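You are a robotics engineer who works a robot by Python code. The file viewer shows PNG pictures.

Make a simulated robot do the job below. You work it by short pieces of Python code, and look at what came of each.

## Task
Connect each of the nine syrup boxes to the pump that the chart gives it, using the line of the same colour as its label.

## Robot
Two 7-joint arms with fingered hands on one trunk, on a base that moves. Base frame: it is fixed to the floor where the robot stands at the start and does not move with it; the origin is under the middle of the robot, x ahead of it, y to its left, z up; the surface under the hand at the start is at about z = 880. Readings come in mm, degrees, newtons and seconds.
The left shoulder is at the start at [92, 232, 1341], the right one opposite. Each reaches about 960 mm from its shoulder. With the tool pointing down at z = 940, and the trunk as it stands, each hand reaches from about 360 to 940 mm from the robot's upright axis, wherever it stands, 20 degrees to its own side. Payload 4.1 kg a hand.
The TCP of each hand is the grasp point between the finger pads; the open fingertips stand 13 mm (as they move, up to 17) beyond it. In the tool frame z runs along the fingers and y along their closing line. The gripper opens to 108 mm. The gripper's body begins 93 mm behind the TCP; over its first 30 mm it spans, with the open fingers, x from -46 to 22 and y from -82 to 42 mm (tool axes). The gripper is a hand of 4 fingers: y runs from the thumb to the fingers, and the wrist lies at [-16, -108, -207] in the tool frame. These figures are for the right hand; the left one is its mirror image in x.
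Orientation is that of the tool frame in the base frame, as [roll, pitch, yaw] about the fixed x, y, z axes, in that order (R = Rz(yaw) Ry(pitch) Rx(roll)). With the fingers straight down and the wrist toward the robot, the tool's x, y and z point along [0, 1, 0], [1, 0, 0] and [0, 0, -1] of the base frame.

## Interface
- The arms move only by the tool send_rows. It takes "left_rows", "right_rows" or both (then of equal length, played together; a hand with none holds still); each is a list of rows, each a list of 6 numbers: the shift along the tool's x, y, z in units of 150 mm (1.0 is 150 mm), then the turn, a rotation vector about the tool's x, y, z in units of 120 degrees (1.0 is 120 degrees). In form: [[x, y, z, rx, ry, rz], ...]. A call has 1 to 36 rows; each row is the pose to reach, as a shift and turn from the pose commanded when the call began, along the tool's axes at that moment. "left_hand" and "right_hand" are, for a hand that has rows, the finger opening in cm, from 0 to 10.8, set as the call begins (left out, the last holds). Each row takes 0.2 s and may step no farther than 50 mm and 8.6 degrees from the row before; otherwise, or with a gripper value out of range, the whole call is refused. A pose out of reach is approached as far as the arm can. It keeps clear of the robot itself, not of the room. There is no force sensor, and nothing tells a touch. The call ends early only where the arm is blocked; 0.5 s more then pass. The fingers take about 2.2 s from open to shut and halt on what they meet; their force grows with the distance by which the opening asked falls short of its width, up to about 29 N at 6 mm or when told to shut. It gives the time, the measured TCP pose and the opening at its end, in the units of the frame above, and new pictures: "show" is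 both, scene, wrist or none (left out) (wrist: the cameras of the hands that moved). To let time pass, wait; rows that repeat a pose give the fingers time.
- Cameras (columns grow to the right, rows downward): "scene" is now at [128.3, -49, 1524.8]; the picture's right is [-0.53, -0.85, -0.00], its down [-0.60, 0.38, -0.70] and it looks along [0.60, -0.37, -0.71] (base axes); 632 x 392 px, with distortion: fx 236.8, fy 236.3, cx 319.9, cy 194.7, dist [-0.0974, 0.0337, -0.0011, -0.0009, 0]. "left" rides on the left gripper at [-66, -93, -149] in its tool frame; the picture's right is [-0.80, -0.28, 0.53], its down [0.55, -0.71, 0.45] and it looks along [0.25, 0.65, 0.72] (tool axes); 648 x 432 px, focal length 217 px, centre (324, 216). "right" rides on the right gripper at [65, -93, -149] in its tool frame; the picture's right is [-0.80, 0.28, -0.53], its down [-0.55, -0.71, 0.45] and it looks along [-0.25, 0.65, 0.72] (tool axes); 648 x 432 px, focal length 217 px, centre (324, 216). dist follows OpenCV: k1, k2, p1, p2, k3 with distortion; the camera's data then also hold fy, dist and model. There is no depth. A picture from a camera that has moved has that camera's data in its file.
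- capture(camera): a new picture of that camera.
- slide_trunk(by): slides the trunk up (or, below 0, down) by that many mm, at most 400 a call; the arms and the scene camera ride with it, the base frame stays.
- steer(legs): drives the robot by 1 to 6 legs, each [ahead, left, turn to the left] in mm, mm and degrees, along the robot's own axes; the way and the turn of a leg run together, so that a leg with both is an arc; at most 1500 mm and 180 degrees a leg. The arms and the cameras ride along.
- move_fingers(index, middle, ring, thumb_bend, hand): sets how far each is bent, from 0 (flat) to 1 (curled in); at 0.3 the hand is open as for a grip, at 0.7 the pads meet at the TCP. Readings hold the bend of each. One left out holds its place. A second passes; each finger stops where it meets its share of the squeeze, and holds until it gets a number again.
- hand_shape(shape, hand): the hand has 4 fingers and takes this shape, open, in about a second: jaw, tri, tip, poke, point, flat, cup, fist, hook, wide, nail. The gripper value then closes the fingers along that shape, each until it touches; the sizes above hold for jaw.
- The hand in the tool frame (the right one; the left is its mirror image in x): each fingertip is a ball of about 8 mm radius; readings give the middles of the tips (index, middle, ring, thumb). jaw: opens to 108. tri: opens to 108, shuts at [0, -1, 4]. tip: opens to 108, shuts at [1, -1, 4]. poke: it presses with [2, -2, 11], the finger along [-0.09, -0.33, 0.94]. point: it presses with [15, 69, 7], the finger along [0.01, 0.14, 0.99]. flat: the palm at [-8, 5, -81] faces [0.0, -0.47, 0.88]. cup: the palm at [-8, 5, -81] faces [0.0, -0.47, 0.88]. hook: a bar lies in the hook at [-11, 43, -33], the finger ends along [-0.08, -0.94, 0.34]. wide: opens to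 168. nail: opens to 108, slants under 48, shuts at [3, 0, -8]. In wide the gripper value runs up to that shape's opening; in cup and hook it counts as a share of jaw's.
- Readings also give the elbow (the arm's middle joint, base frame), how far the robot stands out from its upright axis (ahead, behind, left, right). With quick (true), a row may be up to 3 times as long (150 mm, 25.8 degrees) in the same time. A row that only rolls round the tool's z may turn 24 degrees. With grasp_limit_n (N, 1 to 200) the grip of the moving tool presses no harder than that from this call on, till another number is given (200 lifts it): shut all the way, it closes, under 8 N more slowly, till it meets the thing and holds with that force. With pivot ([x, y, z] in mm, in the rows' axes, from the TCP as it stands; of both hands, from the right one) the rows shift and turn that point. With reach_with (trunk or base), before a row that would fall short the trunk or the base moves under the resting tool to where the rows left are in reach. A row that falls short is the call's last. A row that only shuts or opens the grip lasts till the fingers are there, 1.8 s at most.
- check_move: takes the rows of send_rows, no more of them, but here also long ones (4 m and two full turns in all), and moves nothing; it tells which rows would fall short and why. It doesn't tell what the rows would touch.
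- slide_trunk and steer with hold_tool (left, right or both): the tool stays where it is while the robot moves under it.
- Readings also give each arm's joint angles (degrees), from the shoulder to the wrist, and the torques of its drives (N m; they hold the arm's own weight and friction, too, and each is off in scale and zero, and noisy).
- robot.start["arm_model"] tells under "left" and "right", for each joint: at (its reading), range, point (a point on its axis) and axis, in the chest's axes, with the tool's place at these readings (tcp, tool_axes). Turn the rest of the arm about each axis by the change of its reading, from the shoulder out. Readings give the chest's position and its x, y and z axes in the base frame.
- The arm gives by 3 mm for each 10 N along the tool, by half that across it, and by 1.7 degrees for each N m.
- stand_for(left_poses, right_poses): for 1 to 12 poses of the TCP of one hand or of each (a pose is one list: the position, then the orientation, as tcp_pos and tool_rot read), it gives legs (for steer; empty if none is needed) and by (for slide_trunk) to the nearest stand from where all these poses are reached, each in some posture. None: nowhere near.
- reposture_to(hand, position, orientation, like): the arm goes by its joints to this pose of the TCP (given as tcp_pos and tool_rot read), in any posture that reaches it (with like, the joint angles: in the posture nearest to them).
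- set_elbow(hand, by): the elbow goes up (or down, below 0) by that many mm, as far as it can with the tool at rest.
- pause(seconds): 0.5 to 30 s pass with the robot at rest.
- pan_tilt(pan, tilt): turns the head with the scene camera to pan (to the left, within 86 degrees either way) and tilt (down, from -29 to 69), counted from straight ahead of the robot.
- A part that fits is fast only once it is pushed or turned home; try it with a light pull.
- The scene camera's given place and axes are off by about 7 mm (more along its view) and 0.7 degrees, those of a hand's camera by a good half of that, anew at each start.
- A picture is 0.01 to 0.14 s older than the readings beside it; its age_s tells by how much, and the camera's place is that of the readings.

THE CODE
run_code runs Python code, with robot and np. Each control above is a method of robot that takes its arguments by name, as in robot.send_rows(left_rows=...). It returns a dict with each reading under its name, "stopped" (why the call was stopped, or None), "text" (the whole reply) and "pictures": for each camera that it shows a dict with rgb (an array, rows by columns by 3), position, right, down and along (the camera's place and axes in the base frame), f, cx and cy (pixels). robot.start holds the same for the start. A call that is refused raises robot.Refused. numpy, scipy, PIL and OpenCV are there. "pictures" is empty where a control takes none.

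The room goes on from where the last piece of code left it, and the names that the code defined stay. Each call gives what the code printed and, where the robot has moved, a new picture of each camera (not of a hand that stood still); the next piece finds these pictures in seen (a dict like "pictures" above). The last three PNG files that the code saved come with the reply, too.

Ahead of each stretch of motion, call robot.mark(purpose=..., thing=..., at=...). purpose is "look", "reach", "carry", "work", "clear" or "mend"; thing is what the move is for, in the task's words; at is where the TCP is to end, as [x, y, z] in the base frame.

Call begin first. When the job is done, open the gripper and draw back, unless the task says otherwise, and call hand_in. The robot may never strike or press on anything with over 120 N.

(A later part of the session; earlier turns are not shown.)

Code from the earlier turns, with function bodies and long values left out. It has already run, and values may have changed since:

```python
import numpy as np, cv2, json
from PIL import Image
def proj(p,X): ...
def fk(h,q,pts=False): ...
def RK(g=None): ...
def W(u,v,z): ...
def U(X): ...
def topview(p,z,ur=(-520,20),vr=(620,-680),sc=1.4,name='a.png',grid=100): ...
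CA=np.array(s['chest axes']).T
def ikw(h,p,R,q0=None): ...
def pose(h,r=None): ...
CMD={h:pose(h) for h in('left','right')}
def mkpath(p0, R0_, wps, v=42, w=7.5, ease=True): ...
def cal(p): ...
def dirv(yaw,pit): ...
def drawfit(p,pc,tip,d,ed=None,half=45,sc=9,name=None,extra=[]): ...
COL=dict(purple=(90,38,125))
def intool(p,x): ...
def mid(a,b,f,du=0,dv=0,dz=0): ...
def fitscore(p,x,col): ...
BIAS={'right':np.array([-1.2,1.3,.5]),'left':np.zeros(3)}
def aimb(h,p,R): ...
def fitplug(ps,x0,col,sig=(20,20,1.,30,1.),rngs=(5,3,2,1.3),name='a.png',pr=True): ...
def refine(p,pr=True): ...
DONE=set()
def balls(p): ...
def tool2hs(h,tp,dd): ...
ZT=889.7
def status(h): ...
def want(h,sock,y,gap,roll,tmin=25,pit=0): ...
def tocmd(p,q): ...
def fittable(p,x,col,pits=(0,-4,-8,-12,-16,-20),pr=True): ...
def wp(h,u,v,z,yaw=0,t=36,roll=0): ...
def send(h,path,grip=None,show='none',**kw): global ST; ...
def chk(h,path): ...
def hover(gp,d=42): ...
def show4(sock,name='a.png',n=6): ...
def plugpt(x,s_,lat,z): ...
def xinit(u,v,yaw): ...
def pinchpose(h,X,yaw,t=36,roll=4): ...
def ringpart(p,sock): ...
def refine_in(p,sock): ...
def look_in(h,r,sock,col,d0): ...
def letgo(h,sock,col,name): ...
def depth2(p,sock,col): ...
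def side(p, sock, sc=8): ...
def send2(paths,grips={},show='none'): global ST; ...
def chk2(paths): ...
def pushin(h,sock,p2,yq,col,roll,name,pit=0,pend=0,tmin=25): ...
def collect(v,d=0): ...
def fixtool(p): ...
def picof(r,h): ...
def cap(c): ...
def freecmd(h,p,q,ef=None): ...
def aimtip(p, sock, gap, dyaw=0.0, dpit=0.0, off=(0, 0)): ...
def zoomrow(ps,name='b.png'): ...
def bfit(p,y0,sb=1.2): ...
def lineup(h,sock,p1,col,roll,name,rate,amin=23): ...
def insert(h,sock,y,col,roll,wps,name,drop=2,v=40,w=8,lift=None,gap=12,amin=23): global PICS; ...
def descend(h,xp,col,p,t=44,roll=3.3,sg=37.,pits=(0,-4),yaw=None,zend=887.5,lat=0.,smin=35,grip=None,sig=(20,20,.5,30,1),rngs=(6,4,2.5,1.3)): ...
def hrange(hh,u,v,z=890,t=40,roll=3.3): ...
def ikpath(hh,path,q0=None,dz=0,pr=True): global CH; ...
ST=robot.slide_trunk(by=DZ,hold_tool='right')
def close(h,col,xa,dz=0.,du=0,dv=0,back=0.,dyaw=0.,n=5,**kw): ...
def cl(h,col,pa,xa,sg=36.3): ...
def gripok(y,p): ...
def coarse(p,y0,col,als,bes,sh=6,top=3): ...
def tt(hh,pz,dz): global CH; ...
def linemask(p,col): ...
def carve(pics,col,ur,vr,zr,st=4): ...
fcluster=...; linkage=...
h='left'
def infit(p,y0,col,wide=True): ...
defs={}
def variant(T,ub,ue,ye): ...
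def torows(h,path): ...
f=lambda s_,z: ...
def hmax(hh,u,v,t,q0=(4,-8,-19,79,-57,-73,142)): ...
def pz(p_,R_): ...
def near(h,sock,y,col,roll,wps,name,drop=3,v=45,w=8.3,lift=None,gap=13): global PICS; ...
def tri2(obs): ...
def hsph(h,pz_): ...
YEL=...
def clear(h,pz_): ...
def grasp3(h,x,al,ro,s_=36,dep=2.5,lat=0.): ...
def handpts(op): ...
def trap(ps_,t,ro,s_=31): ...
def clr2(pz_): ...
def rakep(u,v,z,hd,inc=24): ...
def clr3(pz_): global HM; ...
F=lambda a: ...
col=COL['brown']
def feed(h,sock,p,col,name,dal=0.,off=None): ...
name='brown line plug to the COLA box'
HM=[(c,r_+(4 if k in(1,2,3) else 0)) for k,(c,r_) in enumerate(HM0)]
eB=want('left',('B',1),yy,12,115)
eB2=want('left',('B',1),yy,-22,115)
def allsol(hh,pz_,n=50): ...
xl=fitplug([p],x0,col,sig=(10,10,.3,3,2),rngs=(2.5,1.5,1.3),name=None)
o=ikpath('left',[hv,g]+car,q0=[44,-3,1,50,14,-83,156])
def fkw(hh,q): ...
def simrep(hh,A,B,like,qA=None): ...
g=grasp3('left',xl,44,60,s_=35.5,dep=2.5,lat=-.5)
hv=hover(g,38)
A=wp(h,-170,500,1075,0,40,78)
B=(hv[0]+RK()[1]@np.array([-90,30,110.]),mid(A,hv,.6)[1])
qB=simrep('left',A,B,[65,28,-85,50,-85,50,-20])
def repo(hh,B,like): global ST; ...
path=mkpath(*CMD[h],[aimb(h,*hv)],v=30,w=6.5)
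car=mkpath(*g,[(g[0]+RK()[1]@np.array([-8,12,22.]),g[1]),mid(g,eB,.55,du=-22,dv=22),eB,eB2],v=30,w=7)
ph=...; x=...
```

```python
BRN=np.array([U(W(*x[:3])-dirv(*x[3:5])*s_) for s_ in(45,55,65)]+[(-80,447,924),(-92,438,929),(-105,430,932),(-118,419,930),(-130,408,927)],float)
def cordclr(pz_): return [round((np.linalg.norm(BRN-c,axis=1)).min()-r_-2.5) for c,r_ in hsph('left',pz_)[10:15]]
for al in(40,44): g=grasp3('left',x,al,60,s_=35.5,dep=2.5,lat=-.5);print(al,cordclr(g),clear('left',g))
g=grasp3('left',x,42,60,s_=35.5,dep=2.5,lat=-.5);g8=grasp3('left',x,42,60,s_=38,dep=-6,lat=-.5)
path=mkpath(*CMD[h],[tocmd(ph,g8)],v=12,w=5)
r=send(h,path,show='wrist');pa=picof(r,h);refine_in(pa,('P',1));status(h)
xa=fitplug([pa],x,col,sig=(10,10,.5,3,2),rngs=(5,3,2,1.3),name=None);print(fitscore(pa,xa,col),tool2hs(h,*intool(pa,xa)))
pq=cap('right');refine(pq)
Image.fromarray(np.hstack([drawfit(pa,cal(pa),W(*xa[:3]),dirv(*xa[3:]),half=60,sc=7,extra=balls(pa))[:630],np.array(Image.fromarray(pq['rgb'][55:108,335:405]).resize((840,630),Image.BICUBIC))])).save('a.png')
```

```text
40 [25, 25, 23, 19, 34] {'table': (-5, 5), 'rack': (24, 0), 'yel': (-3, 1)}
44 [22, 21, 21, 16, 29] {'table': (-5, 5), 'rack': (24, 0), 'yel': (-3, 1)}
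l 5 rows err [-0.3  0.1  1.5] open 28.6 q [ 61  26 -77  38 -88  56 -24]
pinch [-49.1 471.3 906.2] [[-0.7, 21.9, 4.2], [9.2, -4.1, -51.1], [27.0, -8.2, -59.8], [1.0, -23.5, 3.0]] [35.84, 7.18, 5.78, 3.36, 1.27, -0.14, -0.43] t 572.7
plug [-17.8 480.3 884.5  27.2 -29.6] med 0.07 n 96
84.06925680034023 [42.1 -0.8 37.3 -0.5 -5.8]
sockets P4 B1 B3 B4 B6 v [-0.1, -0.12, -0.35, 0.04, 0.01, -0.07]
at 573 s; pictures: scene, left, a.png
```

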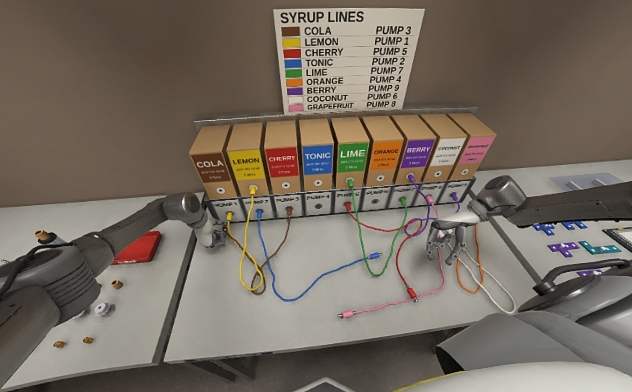

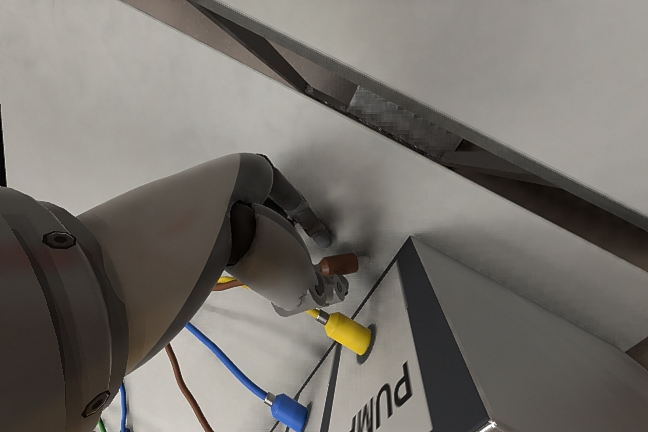

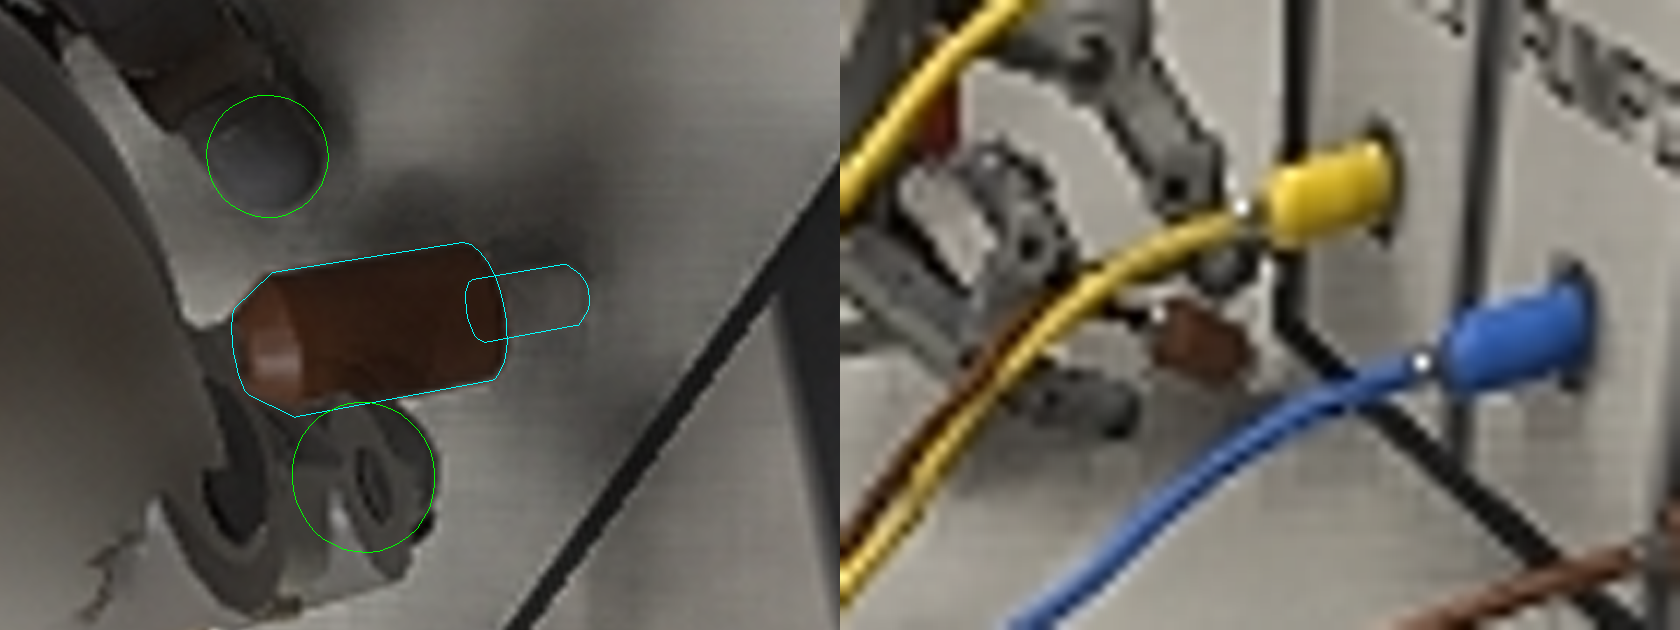

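```python
g=grasp3('left',xa,42,60,s_=35.8,dep=2.8,lat=-.3);gc=tocmd(pa,g)
r=send(h,[mid(CMD[h],gc,.2),mid(CMD[h],gc,.6),gc],grip=2.2,show='wrist');pb=picof(r,h);refine_in(pb,('P',1));status(h)
xb=fitplug([pb],xa,col,sig=(10,10,.5,3,2),rngs=(4,2.5,1.3),name=None);yb=tool2hs(h,*intool(pb,xb));print(fitscore(pb,xb,col),yb)
im0=drawfit(pb,cal(pb),W(*xb[:3]),dirv(*xb[3:]),half=40,sc=7,extra=balls(pb));Image.fromarray(im0).save('a.png')
if fitscore(pb,xb,col)>45 and .5<yb[4]<5 and abs(yb[3])<3.5 and 33.5<yb[2]<38:
    Rb,y=close(h,col,xb);print(infit(dict(Rb),y,col))
```

```text
l 3 rows err [-1.1  0.2 -0.2] open 20.2 q [ 60  25 -77  37 -88  54 -24]
pinch [-47.1 464.4 900.1] [[0.2, 12.8, 3.1], [10.2, -4.6, -54.7], [26.7, -7.0, -64.4], [0.3, -14.7, 2.2]] [34.63, 7.17, 5.21, 3.01, 1.23, -0.05, -0.33] t 573.8
plug [-19.5 481.1 883.8  27.7 -29.5] med 0.18 n 92
64.37543085118999 [41.6  0.3 34.9  0.5  3.9]
l 5 rows err [-1.3  0.2 -0.4] open 15.5 q [ 60  25 -77  37 -88  54 -24]
pinch [-47.3 464.4 899.9] [[0.2, 12.8, 3.1], [9.4, -2.0, -63.0], [26.8, -5.2, -70.7], [0.3, -14.0, 2.3]] [34.58, 6.3, 5.76, 3.34, 1.14, -0.07, -0.27] t 575.5
in hand [42.6  2.5 35.2  0.5  3.1] [(73, 42.6)] hrel 2.0
[42.   1.7 35.1  0.4  3.4]
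at 575 s; pictures: scene, left, a.png, b.png
```

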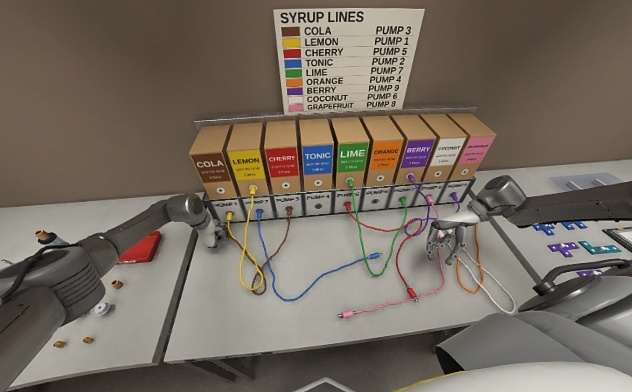

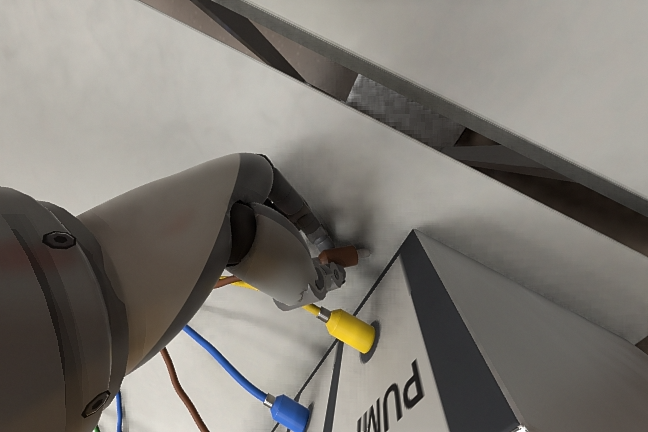

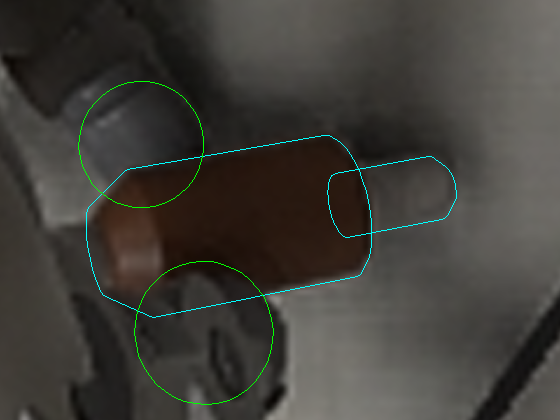

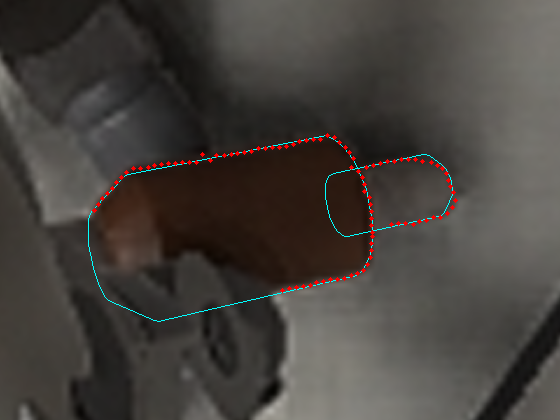

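```python
y=infit(Rb,y,col);sock=('B',1);OFF=(-.6,0);BIAS['left']=np.array([-.5,0,0.])
eB=want('left',sock,y,12,115);c0=CMD[h]
lift=mid(c0,(c0[0]+RK()[1]@np.array([-8,14,26.]),eB[1]),1);lift=(lift[0],mid(c0,eB,.18)[1])
m=mid(c0,eB,.58,du=-22,dv=22);m=(m[0],mid(c0,eB,.7)[1])
ok=insert(h,sock,y,col,115,[m],name,lift=lift,v=36,w=8.4,drop=0,gap=12);print(ok);show4(sock)
```

```text
l 10 rows err [ 0.7  0.2 -0.3] open 15.4 q [ 37  27 -38  50 -50  52 -85]
sockets B1 v [-0.48, 0.7, 0.01, -0.05, -0.04, 0.02]
t 577.9 y [40.2 -1.3 35.5  0.4  3.2] score [(71, 40.2), (68, 39.8), (72, 40.2)] tip off [-9.1  1.7  3.2] [2.8 2. ]
   tips [[0.2, 12.8, 3.1], [0.3, -14.0, 2.3]] rate -0.6
l 6 rows err [-0.3  0.6 -0.2] open 15.5 q [ 42  25 -39  40 -49  58 -87]
   depth ('B', 1) [ 6.  -0.1  0.2  0.7  0.6] sd 0.38 score 47
   torq6 -0.3
l 3 rows err [-6.7  0.7 -0.8] open 15.5 q [ 44  23 -40  34 -48  61 -89]
   depth ('B', 1) [14.1 -0.1 -0.1 -0.4  0.4] sd 0.34 score 51
   torq6 -2.79
l 2 rows err [ 0.7  0.9 -0.9] open 15.4 q [ 43  25 -40  38 -49  59 -87]
   depth ('B', 1) [14.1 -0.2 -0.   0.3  0.1] sd 0.28 score 54
   torq6 0.84
True
at 582 s; pictures: scene, left, a.png
```

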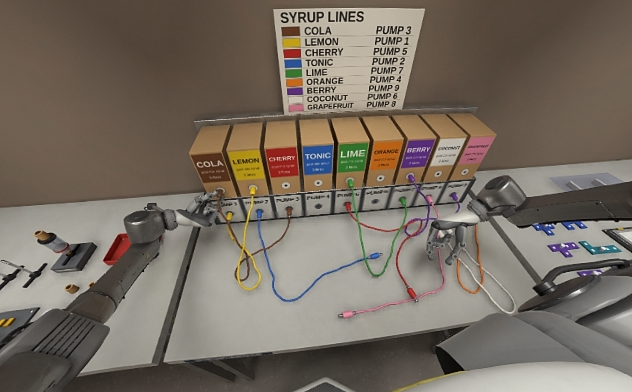

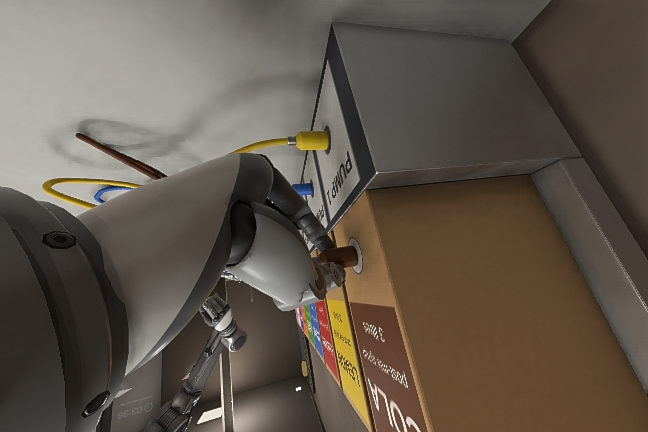

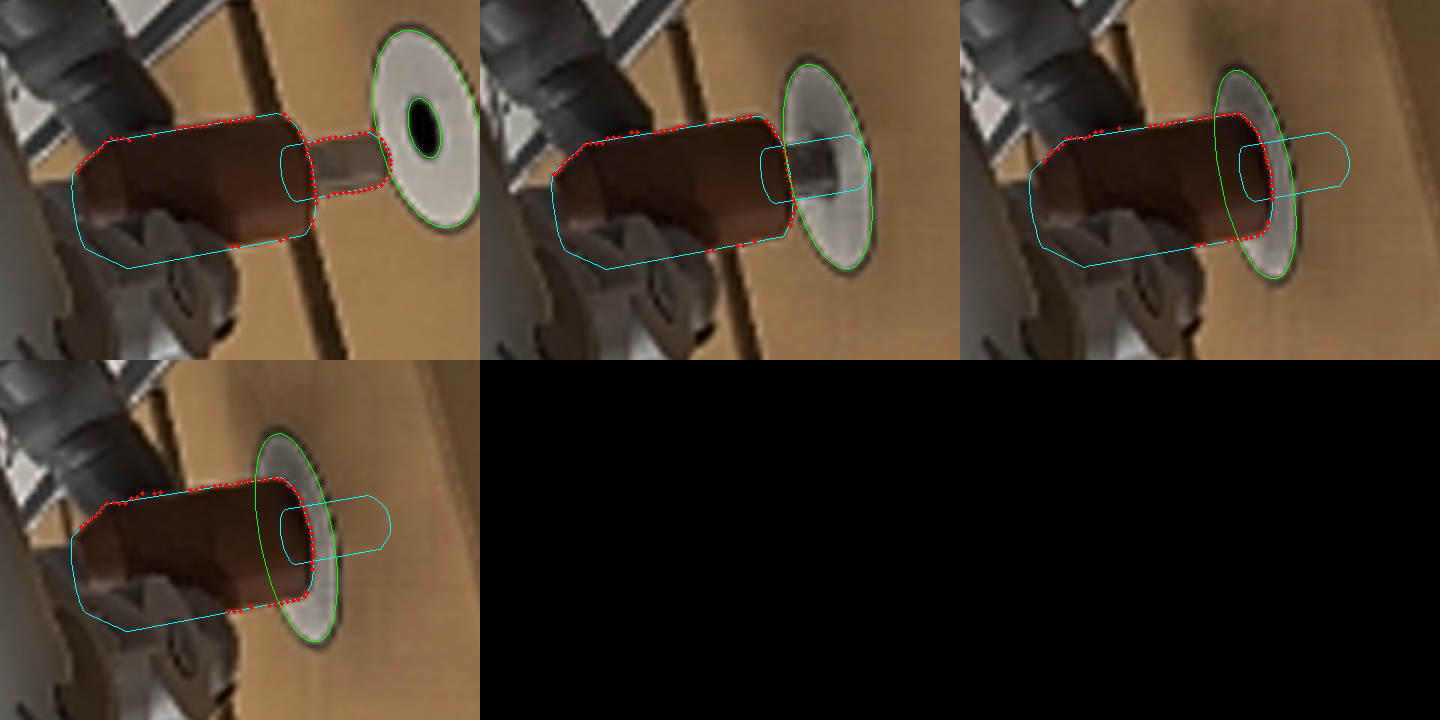

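```python
p,d=letgo(h,sock,col,name);OFF=(0,0)
ps=cap('scene');topview(cal(ps),ZT,ur=(-470,30),vr=(620,-260),sc=1.5,name='a.png',grid=50);
YEL=np.vstack([YEL,[(-14,448,1061,9),(-40,448,1060,4),(-80,440,1045,3),(-120,420,1010,3),(-160,395,960,3),(-20,336,1061,9),(-260,372,940,3)]])
for A,B in [(wp(h,-200,520,1090,-10,42,100),wp(h,-330,300,1100,-60,42,15)),(wp(h,-260,520,1100,-20,42,90),wp(h,-340,380,1120,-50,40,30)),(wp(h,-300,480,1110,-40,42,70),wp(h,-330,250,1080,-70,42,10))]:
    simrep('left',A,B,[20,10,-40,90,-10,-45,100])
```

```text
l 5 rows err [-0.   1.   0.4] open 31.2 q [ 43  25 -39  34 -47  62 -90]
   depth ('B', 1) [13.8 -0.1 -0.  -0.9  0.1] sd 0.37 score 52
[ 28.  54. -44.  78. -52.  53. -82.] [ 13.  25. -47. 141.  10. -88.  98.]
[([-201, 522, 1087], 192, 154, 125), ([-164, 496, 1114], 152, 174, 96), ([-141, 482, 1135], 129, 199, 88), ([-131, 472, 1144], 119, 187, 93), ([-133, 461, 1142], 118, 182, 97), ([-146, 444, 1131], 127, 195, 96), ([-169, 419, 1119], 145, 215, 101), ([-200, 389, 1108], 173, 204, 102), ([-238, 357, 1101], 207, 201, 107), ([-281, 327, 1099], 245, 206, 130), ([-328, 302, 1102], 290, 204, 159)]
[ 28.  63. -46.  87. -55.  55. -86.] [ 19.  45. -39. 142.  36. -87. 119.]
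[([-260, 523, 1098], 251, 171, 172), ([-209, 507, 1146], 198, 209, 152), ([-174, 510, 1183], 163, 247, 152), ([-154, 519, 1201], 143, 248, 161), ([-148, 524, 1200], 133, 244, 168), ([-156, 520, 1185], 136, 258, 162), ([-174, 503, 1165], 149, 261, 150), ([-201, 478, 1146], 172, 243, 141), ([-237, 448, 1129], 202, 233, 145), ([-279, 420, 1115], 241, 219, 150), ([-328, 398, 1104], 294, 201, 152)]
[ 37.  68. -55.  97. -68.  56. -93.] [ 13.  23. -53. 137.   7. -81.  91.]
[([-299, 483, 1109], 258, 194, 177), ([-259, 426, 1143], 245, 215, 157), ([-226, 394, 1176], 214, 236, 151), ([-202, 381, 1196], 188, 258, 157), ([-187, 378, 1199], 174, 236, 160), ([-185, 374, 1185], 172, 222, 152), ([-194, 363, 1160], 176, 229, 136), ([-216, 342, 1133], 192, 228, 122), ([-247, 314, 1109], 218, 206, 129), ([-285, 283, 1092], 249, 195, 144), ([-328, 252, 1082], 285, 186, 159)]
at 584 s; pictures: scene, left, c.png, a.png
```

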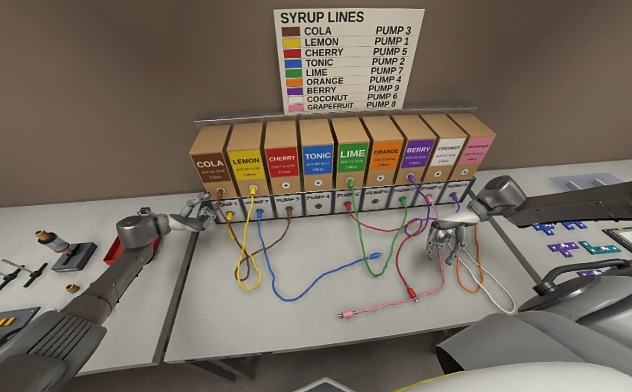

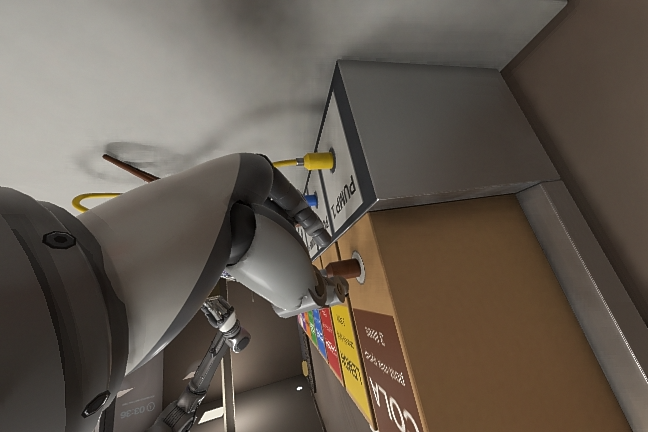

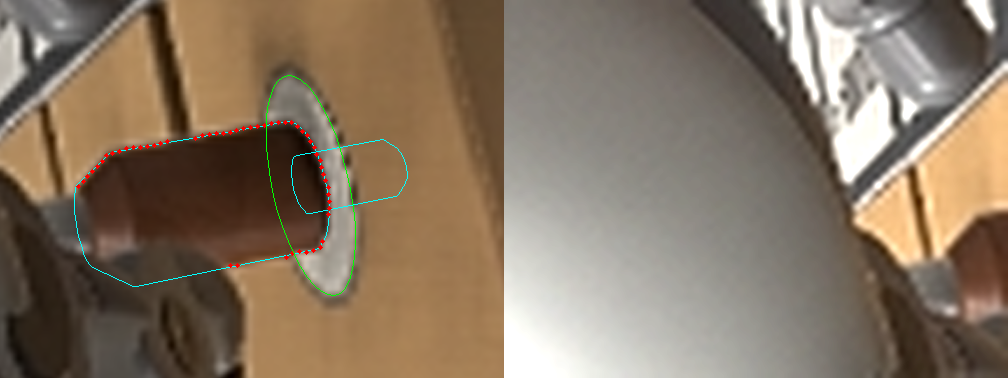

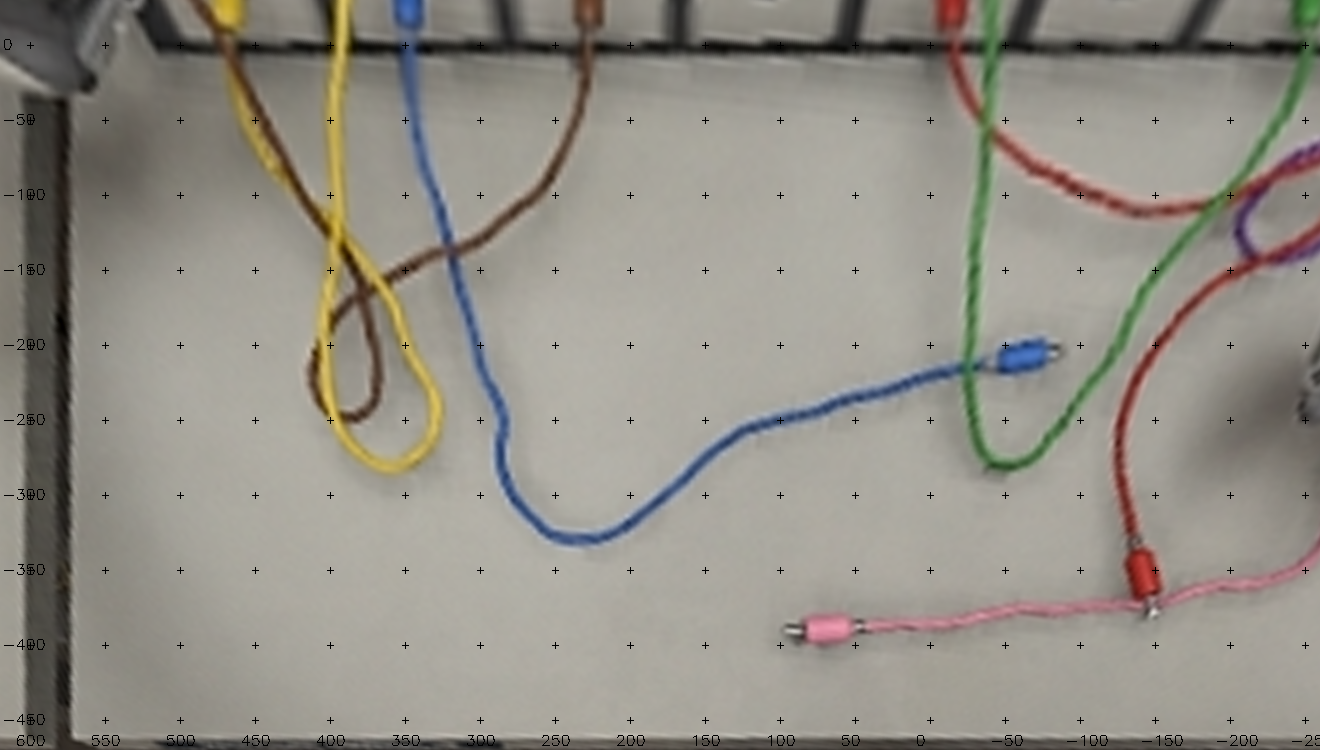

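```python
pq=cap('right');refine(pq)
pts=carve([pq,ps],COL['green'],(-300,-30),(-70,20),(882,1070),2.5)
for u in range(-290,-30,20):
    q=pts[(pts[:,0]>=u)&(pts[:,0]<u+5)]
    if len(q):
        lab=fcluster(linkage(q,'single'),9,'distance') if len(q)>1 else np.array([1]);print(u,[q[lab==k].mean(0)[1:].round().tolist() for k in set(lab)])
A,B=wp(h,-215,530,1090,-12,42,98),wp(h,-300,230,1050,-68,44,10)
qB=simrep('left',A,B,[20,10,-40,90,-10,-45,100])
```

```text
sockets P4 B3 B4 B6 v [-0.37, -0.48, 0.11, 0.01, -0.03, -0.1]
[ 27.  56. -44.  79. -52.  54. -84.] [ 11.  17. -52. 128.   3. -74.  89.]
[([-216, 532, 1087], 208, 155, 141), ([-180, 500, 1099], 168, 161, 104), ([-156, 477, 1107], 142, 172, 80), ([-142, 459, 1106], 130, 159, 69), ([-140, 440, 1097], 127, 144, 67), ([-149, 415, 1082], 131, 146, 62), ([-166, 384, 1066], 144, 164, 52), ([-192, 348, 1054], 166, 150, 49), ([-223, 308, 1047], 193, 145, 76), ([-259, 268, 1046], 222, 151, 103), ([-298, 232, 1052], 257, 156, 129)]
at 584 s; pictures: none, as the robot has not moved
```

```python
A,B=wp(h,-225,530,1100,-14,42,96),wp(h,-305,230,1085,-68,44,10);qB=simrep('left',A,B,[20,10,-40,90,-10,-45,100])
col=COL['blue'];xb=fitplug([ps],xinit(-203,-88,-80),col,name=None)
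gpL=pinchpose('left',plugpt(xb,36,0,888),xb[3],47,1.5)
robot.mark(purpose='reach',thing='blue line plug',at=list(map(float,gpL[0])))
r=send(h,mkpath(*CMD[h],[wp(h,-90,505,1072,0,41,113),A],v=40,w=7),grip=2.9)
r=repo(h,B,qB)
back=lambda g,d,dz:(g[0]-dirv(xb[3],0)*d+[0,0,dz],g[1])
for t_i in(43,47,50):
    gpL=pinchpose('left',plugpt(xb,36,0,888),xb[3],t_i,1.5);path=mkpath(*CMD[h],[back(gpL,120,50),back(gpL,60,22),back(gpL,10,16),gpL],v=35,w=7)
    yy=np.array([t_i-2,0,35.5,1,2]);chk(h,path+[back(gpL,70,25),wp(h,-200,90,1000,-45,t_i-2,40),wp(h,-120,115,1055,-10,t_i-2,60),want(h,('B',4),yy,12,62),want(h,('B',4),yy,-22,62)])
p=cap('left');refine(p);Image.fromarray(p['rgb']).resize((1296,864),Image.BICUBIC).save('a.png')
```

```text
[ 28.  59. -45.  81. -52.  55. -84.] [ 14.  18. -52. 133.   5. -80.  92.]
[([-226, 532, 1097], 218, 167, 152), ([-186, 497, 1115], 174, 177, 115), ([-159, 472, 1128], 146, 192, 94), ([-143, 453, 1133], 131, 183, 90), ([-140, 434, 1127], 127, 169, 91), ([-147, 410, 1115], 130, 173, 83), ([-165, 380, 1101], 143, 196, 74), ([-191, 343, 1089], 164, 184, 75), ([-223, 304, 1082], 194, 181, 98), ([-261, 266, 1082], 225, 187, 133), ([-303, 232, 1087], 262, 191, 158)]
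plug [-201.8  -88.7  889.7  -76.9   -0.1] med 0.09 n 30
l 8 rows err [-1.4  0.6  0.8] open 31.7 q [ 25  56 -37  81 -59  59 -81]
repo err [-0.4 -0.5  0.1] q [ 16  20 -54 134   5 -80  95] None t 589.1
18 every row is in reach
18 every row is in reach
18 left hand would fall short: row 17, 18 (row 17: the arm would meet the robot's body; short by 17.0 mm and 2.0 degrees; another posture of the arm reaches the last pose; with reach_with the robot looks for a place from which the rows are in reach)
sockets P4 P6 B3 B4 B6 B8 v [-0.22, 0.46, 0.19, -0.08, 0.01, 0.05]
at 589 s; pictures: scene, left, a.png
```

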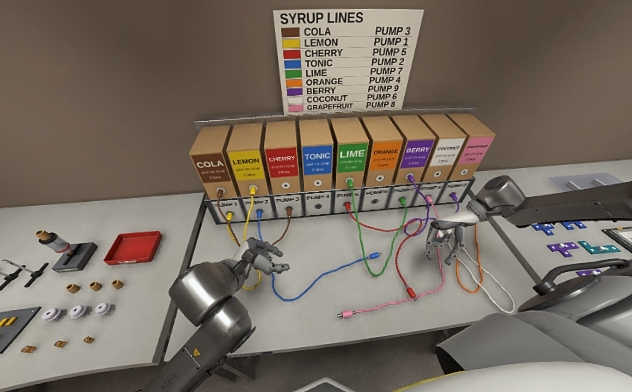

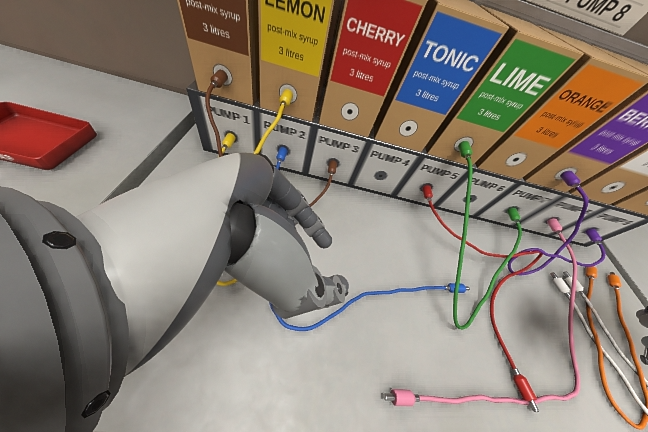

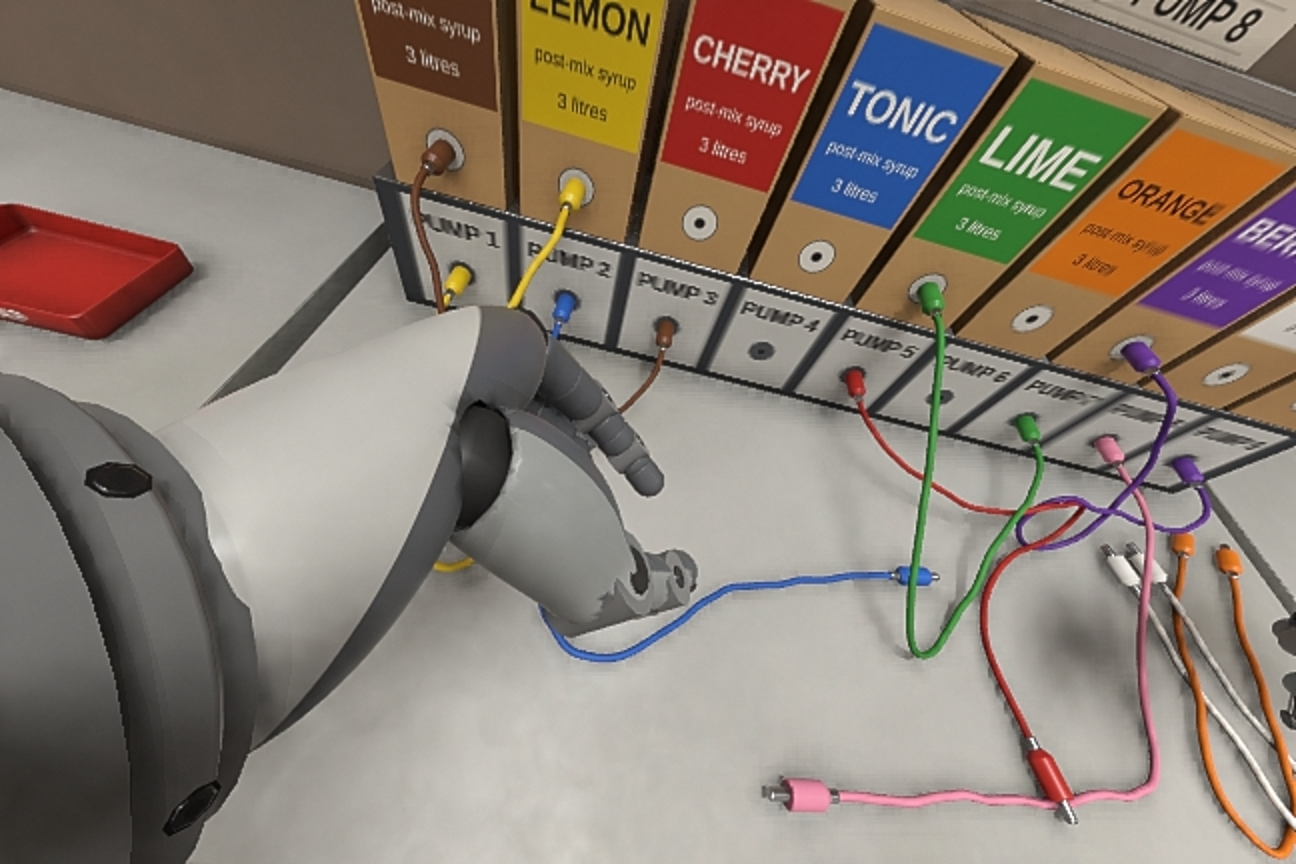

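```python
import inspect
p=cap('left');ps=cap('scene');refine(p)
Image.fromarray(p['rgb']).resize((1296,864),Image.LANCZOS).save('a.png')
Image.fromarray(ps['rgb']).resize((1580,980),Image.LANCZOS).save('b.png')
print(h,xb,DONE)
```

```text
sockets P4 P6 B3 B4 B6 B8 v [-0.21, 0.46, 0.2, -0.08, 0.01, 0.06]
left [-201.8  -88.7  889.7  -76.9   -0.1] {('P', 3), ('B', 2), ('B', 5), ('P', 9), ('P', 5), ('P', 2), ('P', 8), ('B', 7), ('B', 1), ('P', 1), ('P', 7)}
at 589 s; pictures: a.png, b.png
```

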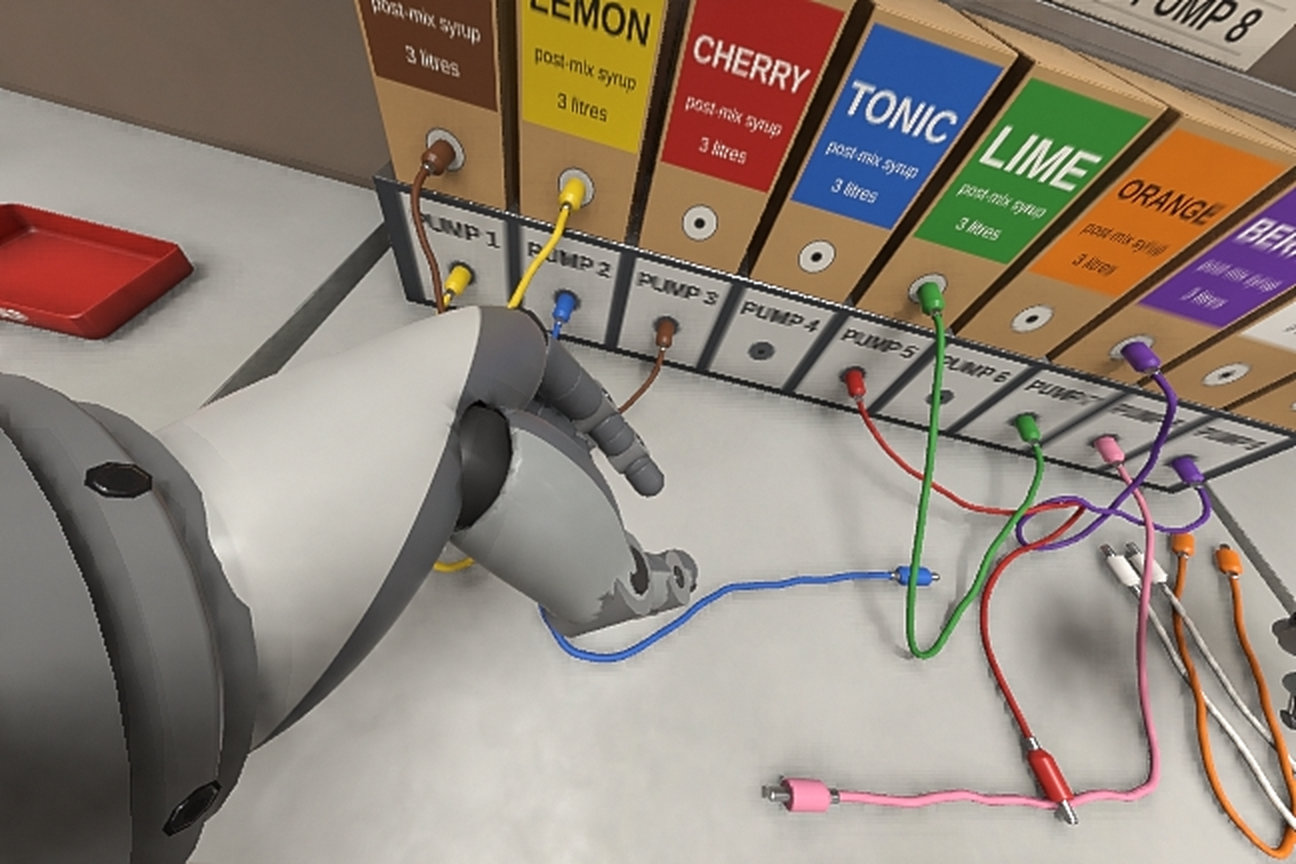

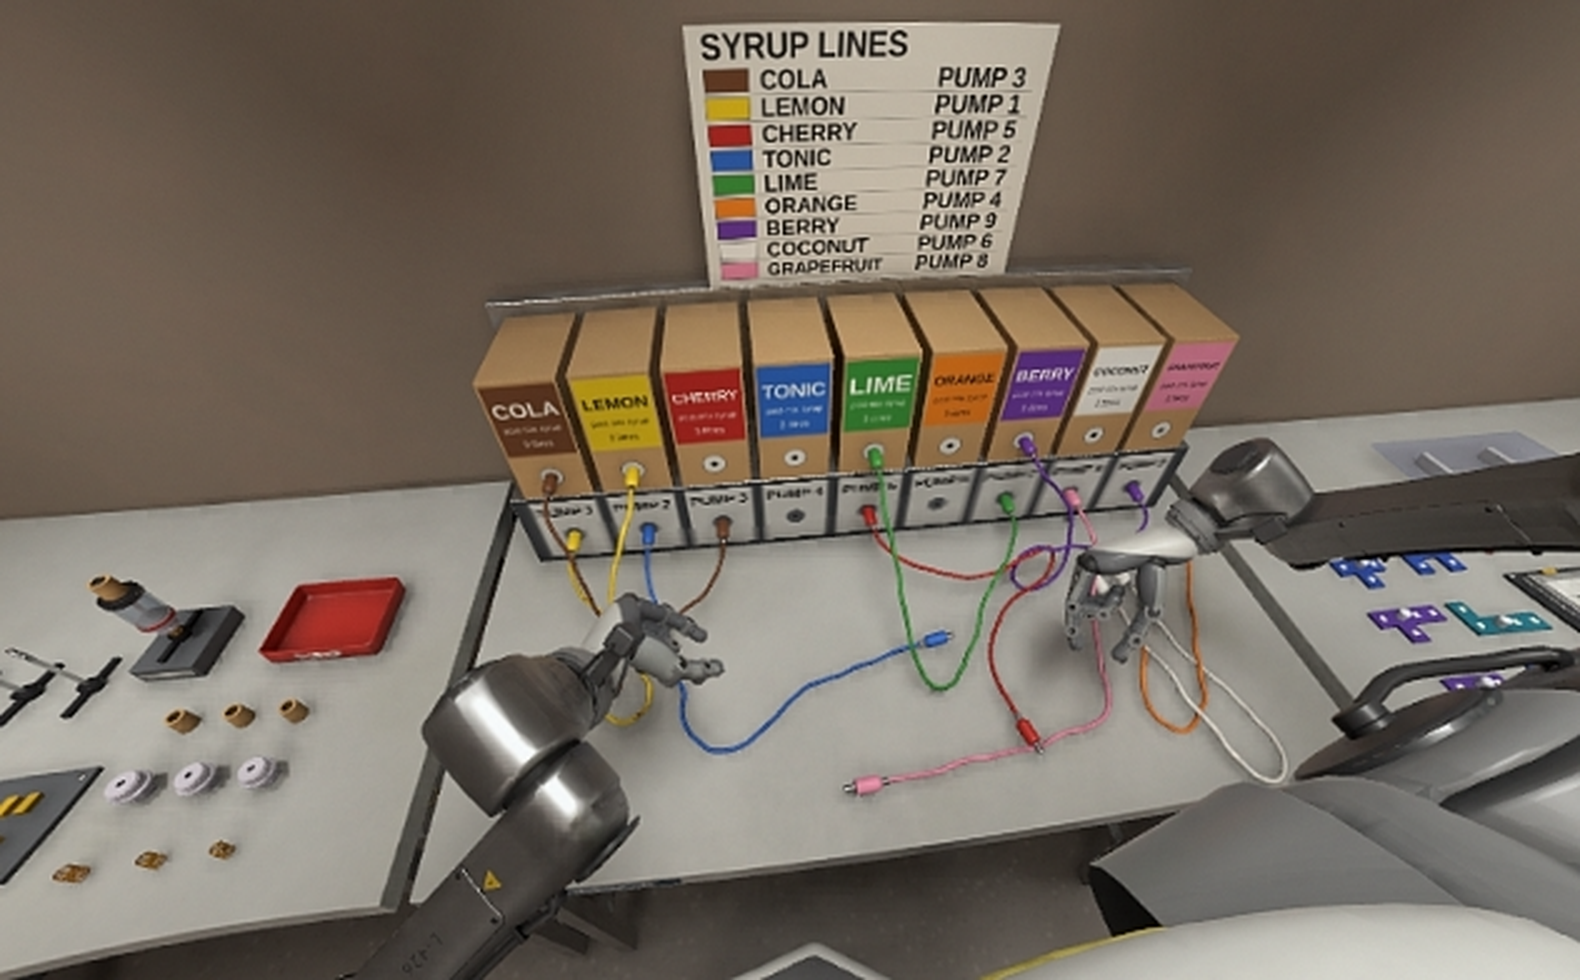

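```python
gr=carve([p,ps],COL['green'],(-320,-20),(-60,40),(882,1075),st=3)
print(len(gr))
for u in range(-300,-20,20):
    m=(abs(gr[:,0]-u)<4)&(gr[:,1]>-40)
    if m.any(): print(u,gr[m].mean(0).round(),gr[m,2].min(),gr[m,2].max())
print(HM)
xb=fittable(p,xb,COL['blue'],pits=(0,-4));print(xb)
for t in (40,43,46):
  gp=pinchpose(h,plugpt(xb,36,0,890),xb[3],t,1.5)
  for d,dz in[(0,-3),(10,16),(30,18),(60,22),(90,35),(120,50)]:
    S=hsph(h,back(gp,d,dz));print(t,d,dz,sorted([(round(np.linalg.norm(gr-c,axis=1).min()-r_),k) for k,(c,r_) in enumerate(S)])[:3])
```

```text
123
-280 [-280.  -34.  900.] 897.0 903.0
-40 [ -39.    5. 1067.] 1053.0 1074.0
[((0, -22, 3), 8), ((-2, -29, -12), 14), ((-3, -36, -28), 16), ((-5, -48, -58), 21), ((-10, -56, -100), 26), ((0, 22, 4), 8), ((5, 31, -14), 9), ((8, 36, -35), 10), ((10, 32, -60), 12), ((10, 15, -90), 16), ((-10, -4, -52), 8), ((-27, -8, -60), 8), ((-15, 25, -45), 11), ((-35, 25, -52), 11), ((-40, 30, -75), 12), ((-12, -20, -120), 36), ((-14, -60, -160), 42), ((-16, -108, -207), 50), ((65, -93, -149), 28)]
[(0, 35), (-4, 33)]
[-203.   -90.4  889.7  -79.8   -0. ]
40 0 -3 [(-10, 3), (-4, 4), (14, 2)]
40 10 16 [(4, 3), (7, 2), (10, 4)]
40 30 18 [(5, 2), (7, 3), (12, 1)]
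40 60 22 [(21, 1), (26, 2), (28, 0)]
40 90 35 [(46, 0), (48, 1), (49, 2)]
40 120 50 [(70, 1), (72, 0), (75, 2)]
43 0 -3 [(-12, 3), (-1, 4), (14, 2)]
43 10 16 [(4, 3), (6, 2), (11, 4)]
43 30 18 [(4, 2), (9, 3), (12, 1)]
43 60 22 [(22, 1), (27, 2), (28, 0)]
43 90 35 [(46, 0), (48, 1), (50, 2)]
43 120 50 [(70, 1), (72, 0), (76, 2)]
46 0 -3 [(-13, 3), (2, 4), (14, 2)]
46 10 16 [(5, 3), (6, 2), (12, 4)]
46 30 18 [(4, 2), (11, 3), (12, 1)]
46 60 22 [(22, 1), (27, 2), (28, 0)]
46 90 35 [(46, 0), (48, 1), (51, 2)]
46 120 50 [(71, 1), (72, 0), (77, 2)]
at 589 s; pictures: none, as the robot has not moved
```

```python
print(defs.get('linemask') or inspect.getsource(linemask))
gr=carve([p,ps],COL['green'],(-330,-20),(-120,40),(882,1075),st=2)
for z in range(886,1070,10):
    m=(abs(gr[:,2]-z)<3)
    if m.any(): print(z,gr[m].mean(0).round(),m.sum(),gr[m,0].min(),gr[m,0].max(),gr[m,1].min(),gr[m,1].max())
# manual: points on the green B5 leg in the left picture, intersected with vertical planes
pts=[(938,340),(936,400),(930,470),(920,540),(913,600),(911,640)]
sp=np.array([(879,480),(888,530),(897,580),(907,630),(917,665),(930,686),(945,688)])/2.5
sp=np.vstack([np.linspace(sp[i],sp[i+1],20) for i in range(len(sp)-1)])
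for uv in pts:
    uv=np.array(uv)/2-.25;best=None
    for s_ in sp:
        X=tri2([(p,uv),(ps,s_-.3)]);e=np.linalg.norm(proj(cal(p),X)-uv)+np.linalg.norm(proj(cal(ps),X)-s_+.3)
        if best is None or e<best[0]:best=(e,U(X))
    print(uv,round(best[0],2),best[1].round())
```

```text
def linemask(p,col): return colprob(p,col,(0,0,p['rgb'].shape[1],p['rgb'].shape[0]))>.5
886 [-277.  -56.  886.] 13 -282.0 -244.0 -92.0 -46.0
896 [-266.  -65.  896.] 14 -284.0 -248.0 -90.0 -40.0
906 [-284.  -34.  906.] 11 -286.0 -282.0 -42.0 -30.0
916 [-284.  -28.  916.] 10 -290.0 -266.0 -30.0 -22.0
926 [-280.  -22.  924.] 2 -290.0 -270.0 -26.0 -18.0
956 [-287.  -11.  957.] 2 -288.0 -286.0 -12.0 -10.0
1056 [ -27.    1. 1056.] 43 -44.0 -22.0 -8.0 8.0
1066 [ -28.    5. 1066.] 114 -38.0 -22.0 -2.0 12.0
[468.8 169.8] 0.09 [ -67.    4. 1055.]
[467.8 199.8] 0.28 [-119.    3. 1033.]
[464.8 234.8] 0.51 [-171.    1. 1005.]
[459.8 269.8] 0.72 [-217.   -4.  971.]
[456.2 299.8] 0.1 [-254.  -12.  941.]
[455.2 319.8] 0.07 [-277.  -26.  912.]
at 589 s; pictures: none, as the robot has not moved
```

```python
h='left';col=COL['blue']
gp=pinchpose(h,plugpt(xb,36,0,890),xb[3],43,1.5)
path=mkpath(*CMD[h],[back(gp,125,60),back(gp,52,22)],v=40)
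ok=chk(h,path)
if ok:
    robot.mark(purpose='reach',thing='blue line, free plug',at=list(map(float,gp[0])))
    r=send(h,path,grip=2.9,show='wrist');ph=picof(r,h);refine(ph);status(h)
    x=fitplug([ph],xb,col,name=None);x=fittable(ph,x,col,pits=(0,-4));print(x,fitscore(ph,x,col))
    Image.fromarray(drawfit(ph,cal(ph),W(*x[:3]),dirv(*x[3:]),half=50,sc=7)).save('a.png')
```

```text
10 every row is in reach
l 10 rows err [-2.1 -0.5 -0.2] open 31.7 q [ 25  -5 -71  74 -13 -42 104]
sockets P4 P6 B6 B8 B9 v [-0.5, 0.12, 0.97, -0.08, 0.0, -0.01]
pinch [-220.8   -4.3  911.8] [[0.2, 21.6, 4.4], [10.5, -4.3, -50.7], [26.9, -6.5, -59.5], [0.5, -23.4, 2.9]] [17.03, -9.54, 3.92, 12.48, -1.71, 0.83, -0.26] t 591.5
plug [-203.4  -89.9  889.7  -80.3   -0. ] med 0.09 n 102
[(0, 92), (-4, 84)]
[-203.4  -89.9  889.7  -80.3   -0. ] 91.63912384733123
at 591 s; pictures: scene, left, a.png
```

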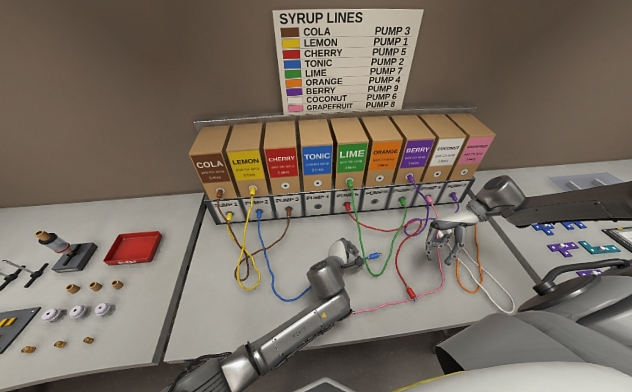

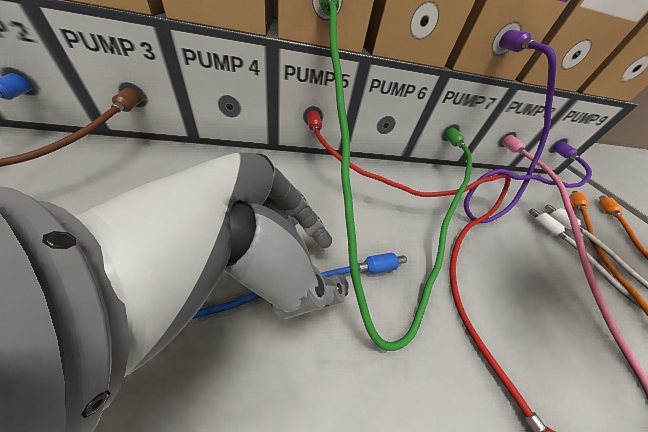

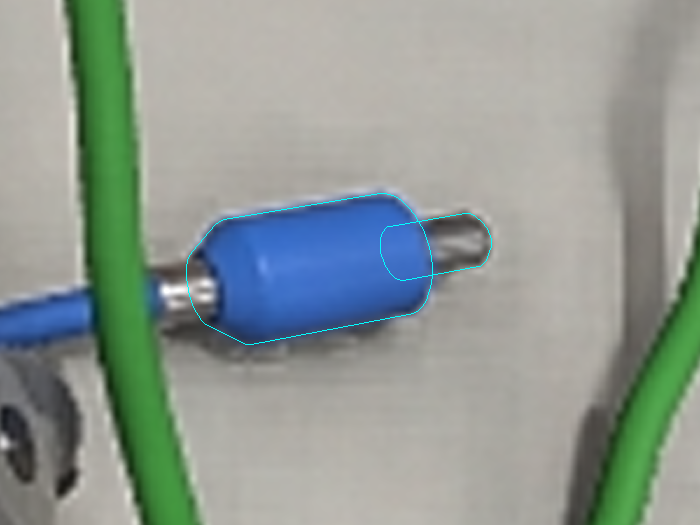

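```python
BIAS['left']=np.array([-1.8,-.5,0])
pa,xa=descend(h,x,col,ph,t=43,roll=1.5,sg=37,zend=886.5)
```

```text
sockets P4 P6 B6 B8 B9 v [-0.5, 0.12, 0.97, -0.08, 0.0, -0.01]
plug [-203.3  -89.9  889.7  -80.    -0.1] med 0.1 n 102
[(0, 91), (-4, 84)]
plug [-203.3  -89.9  889.7  -80.    -0. ] score 91
l 6 rows err [-1.4 -1.9  2.5] open 32.0 q [ 37  -9 -86  60 -15 -37 128]
pinch [-209.   -54.5  889.9] [[-0.9, 22.3, 4.1], [10.5, -4.3, -50.7], [26.9, -6.5, -59.5], [0.9, -22.2, 2.5]] [15.29, -4.65, 3.33, 5.8, -0.38, -0.86, -0.76] t 593.1
[(0, 90), (-4, 83)]
plug [-203.2  -90.2  889.7  -80.3    0. ] in hand [43.3 -0.6 37.3 -0.2  0.2]
at 593 s; pictures: scene, left, a.png
```

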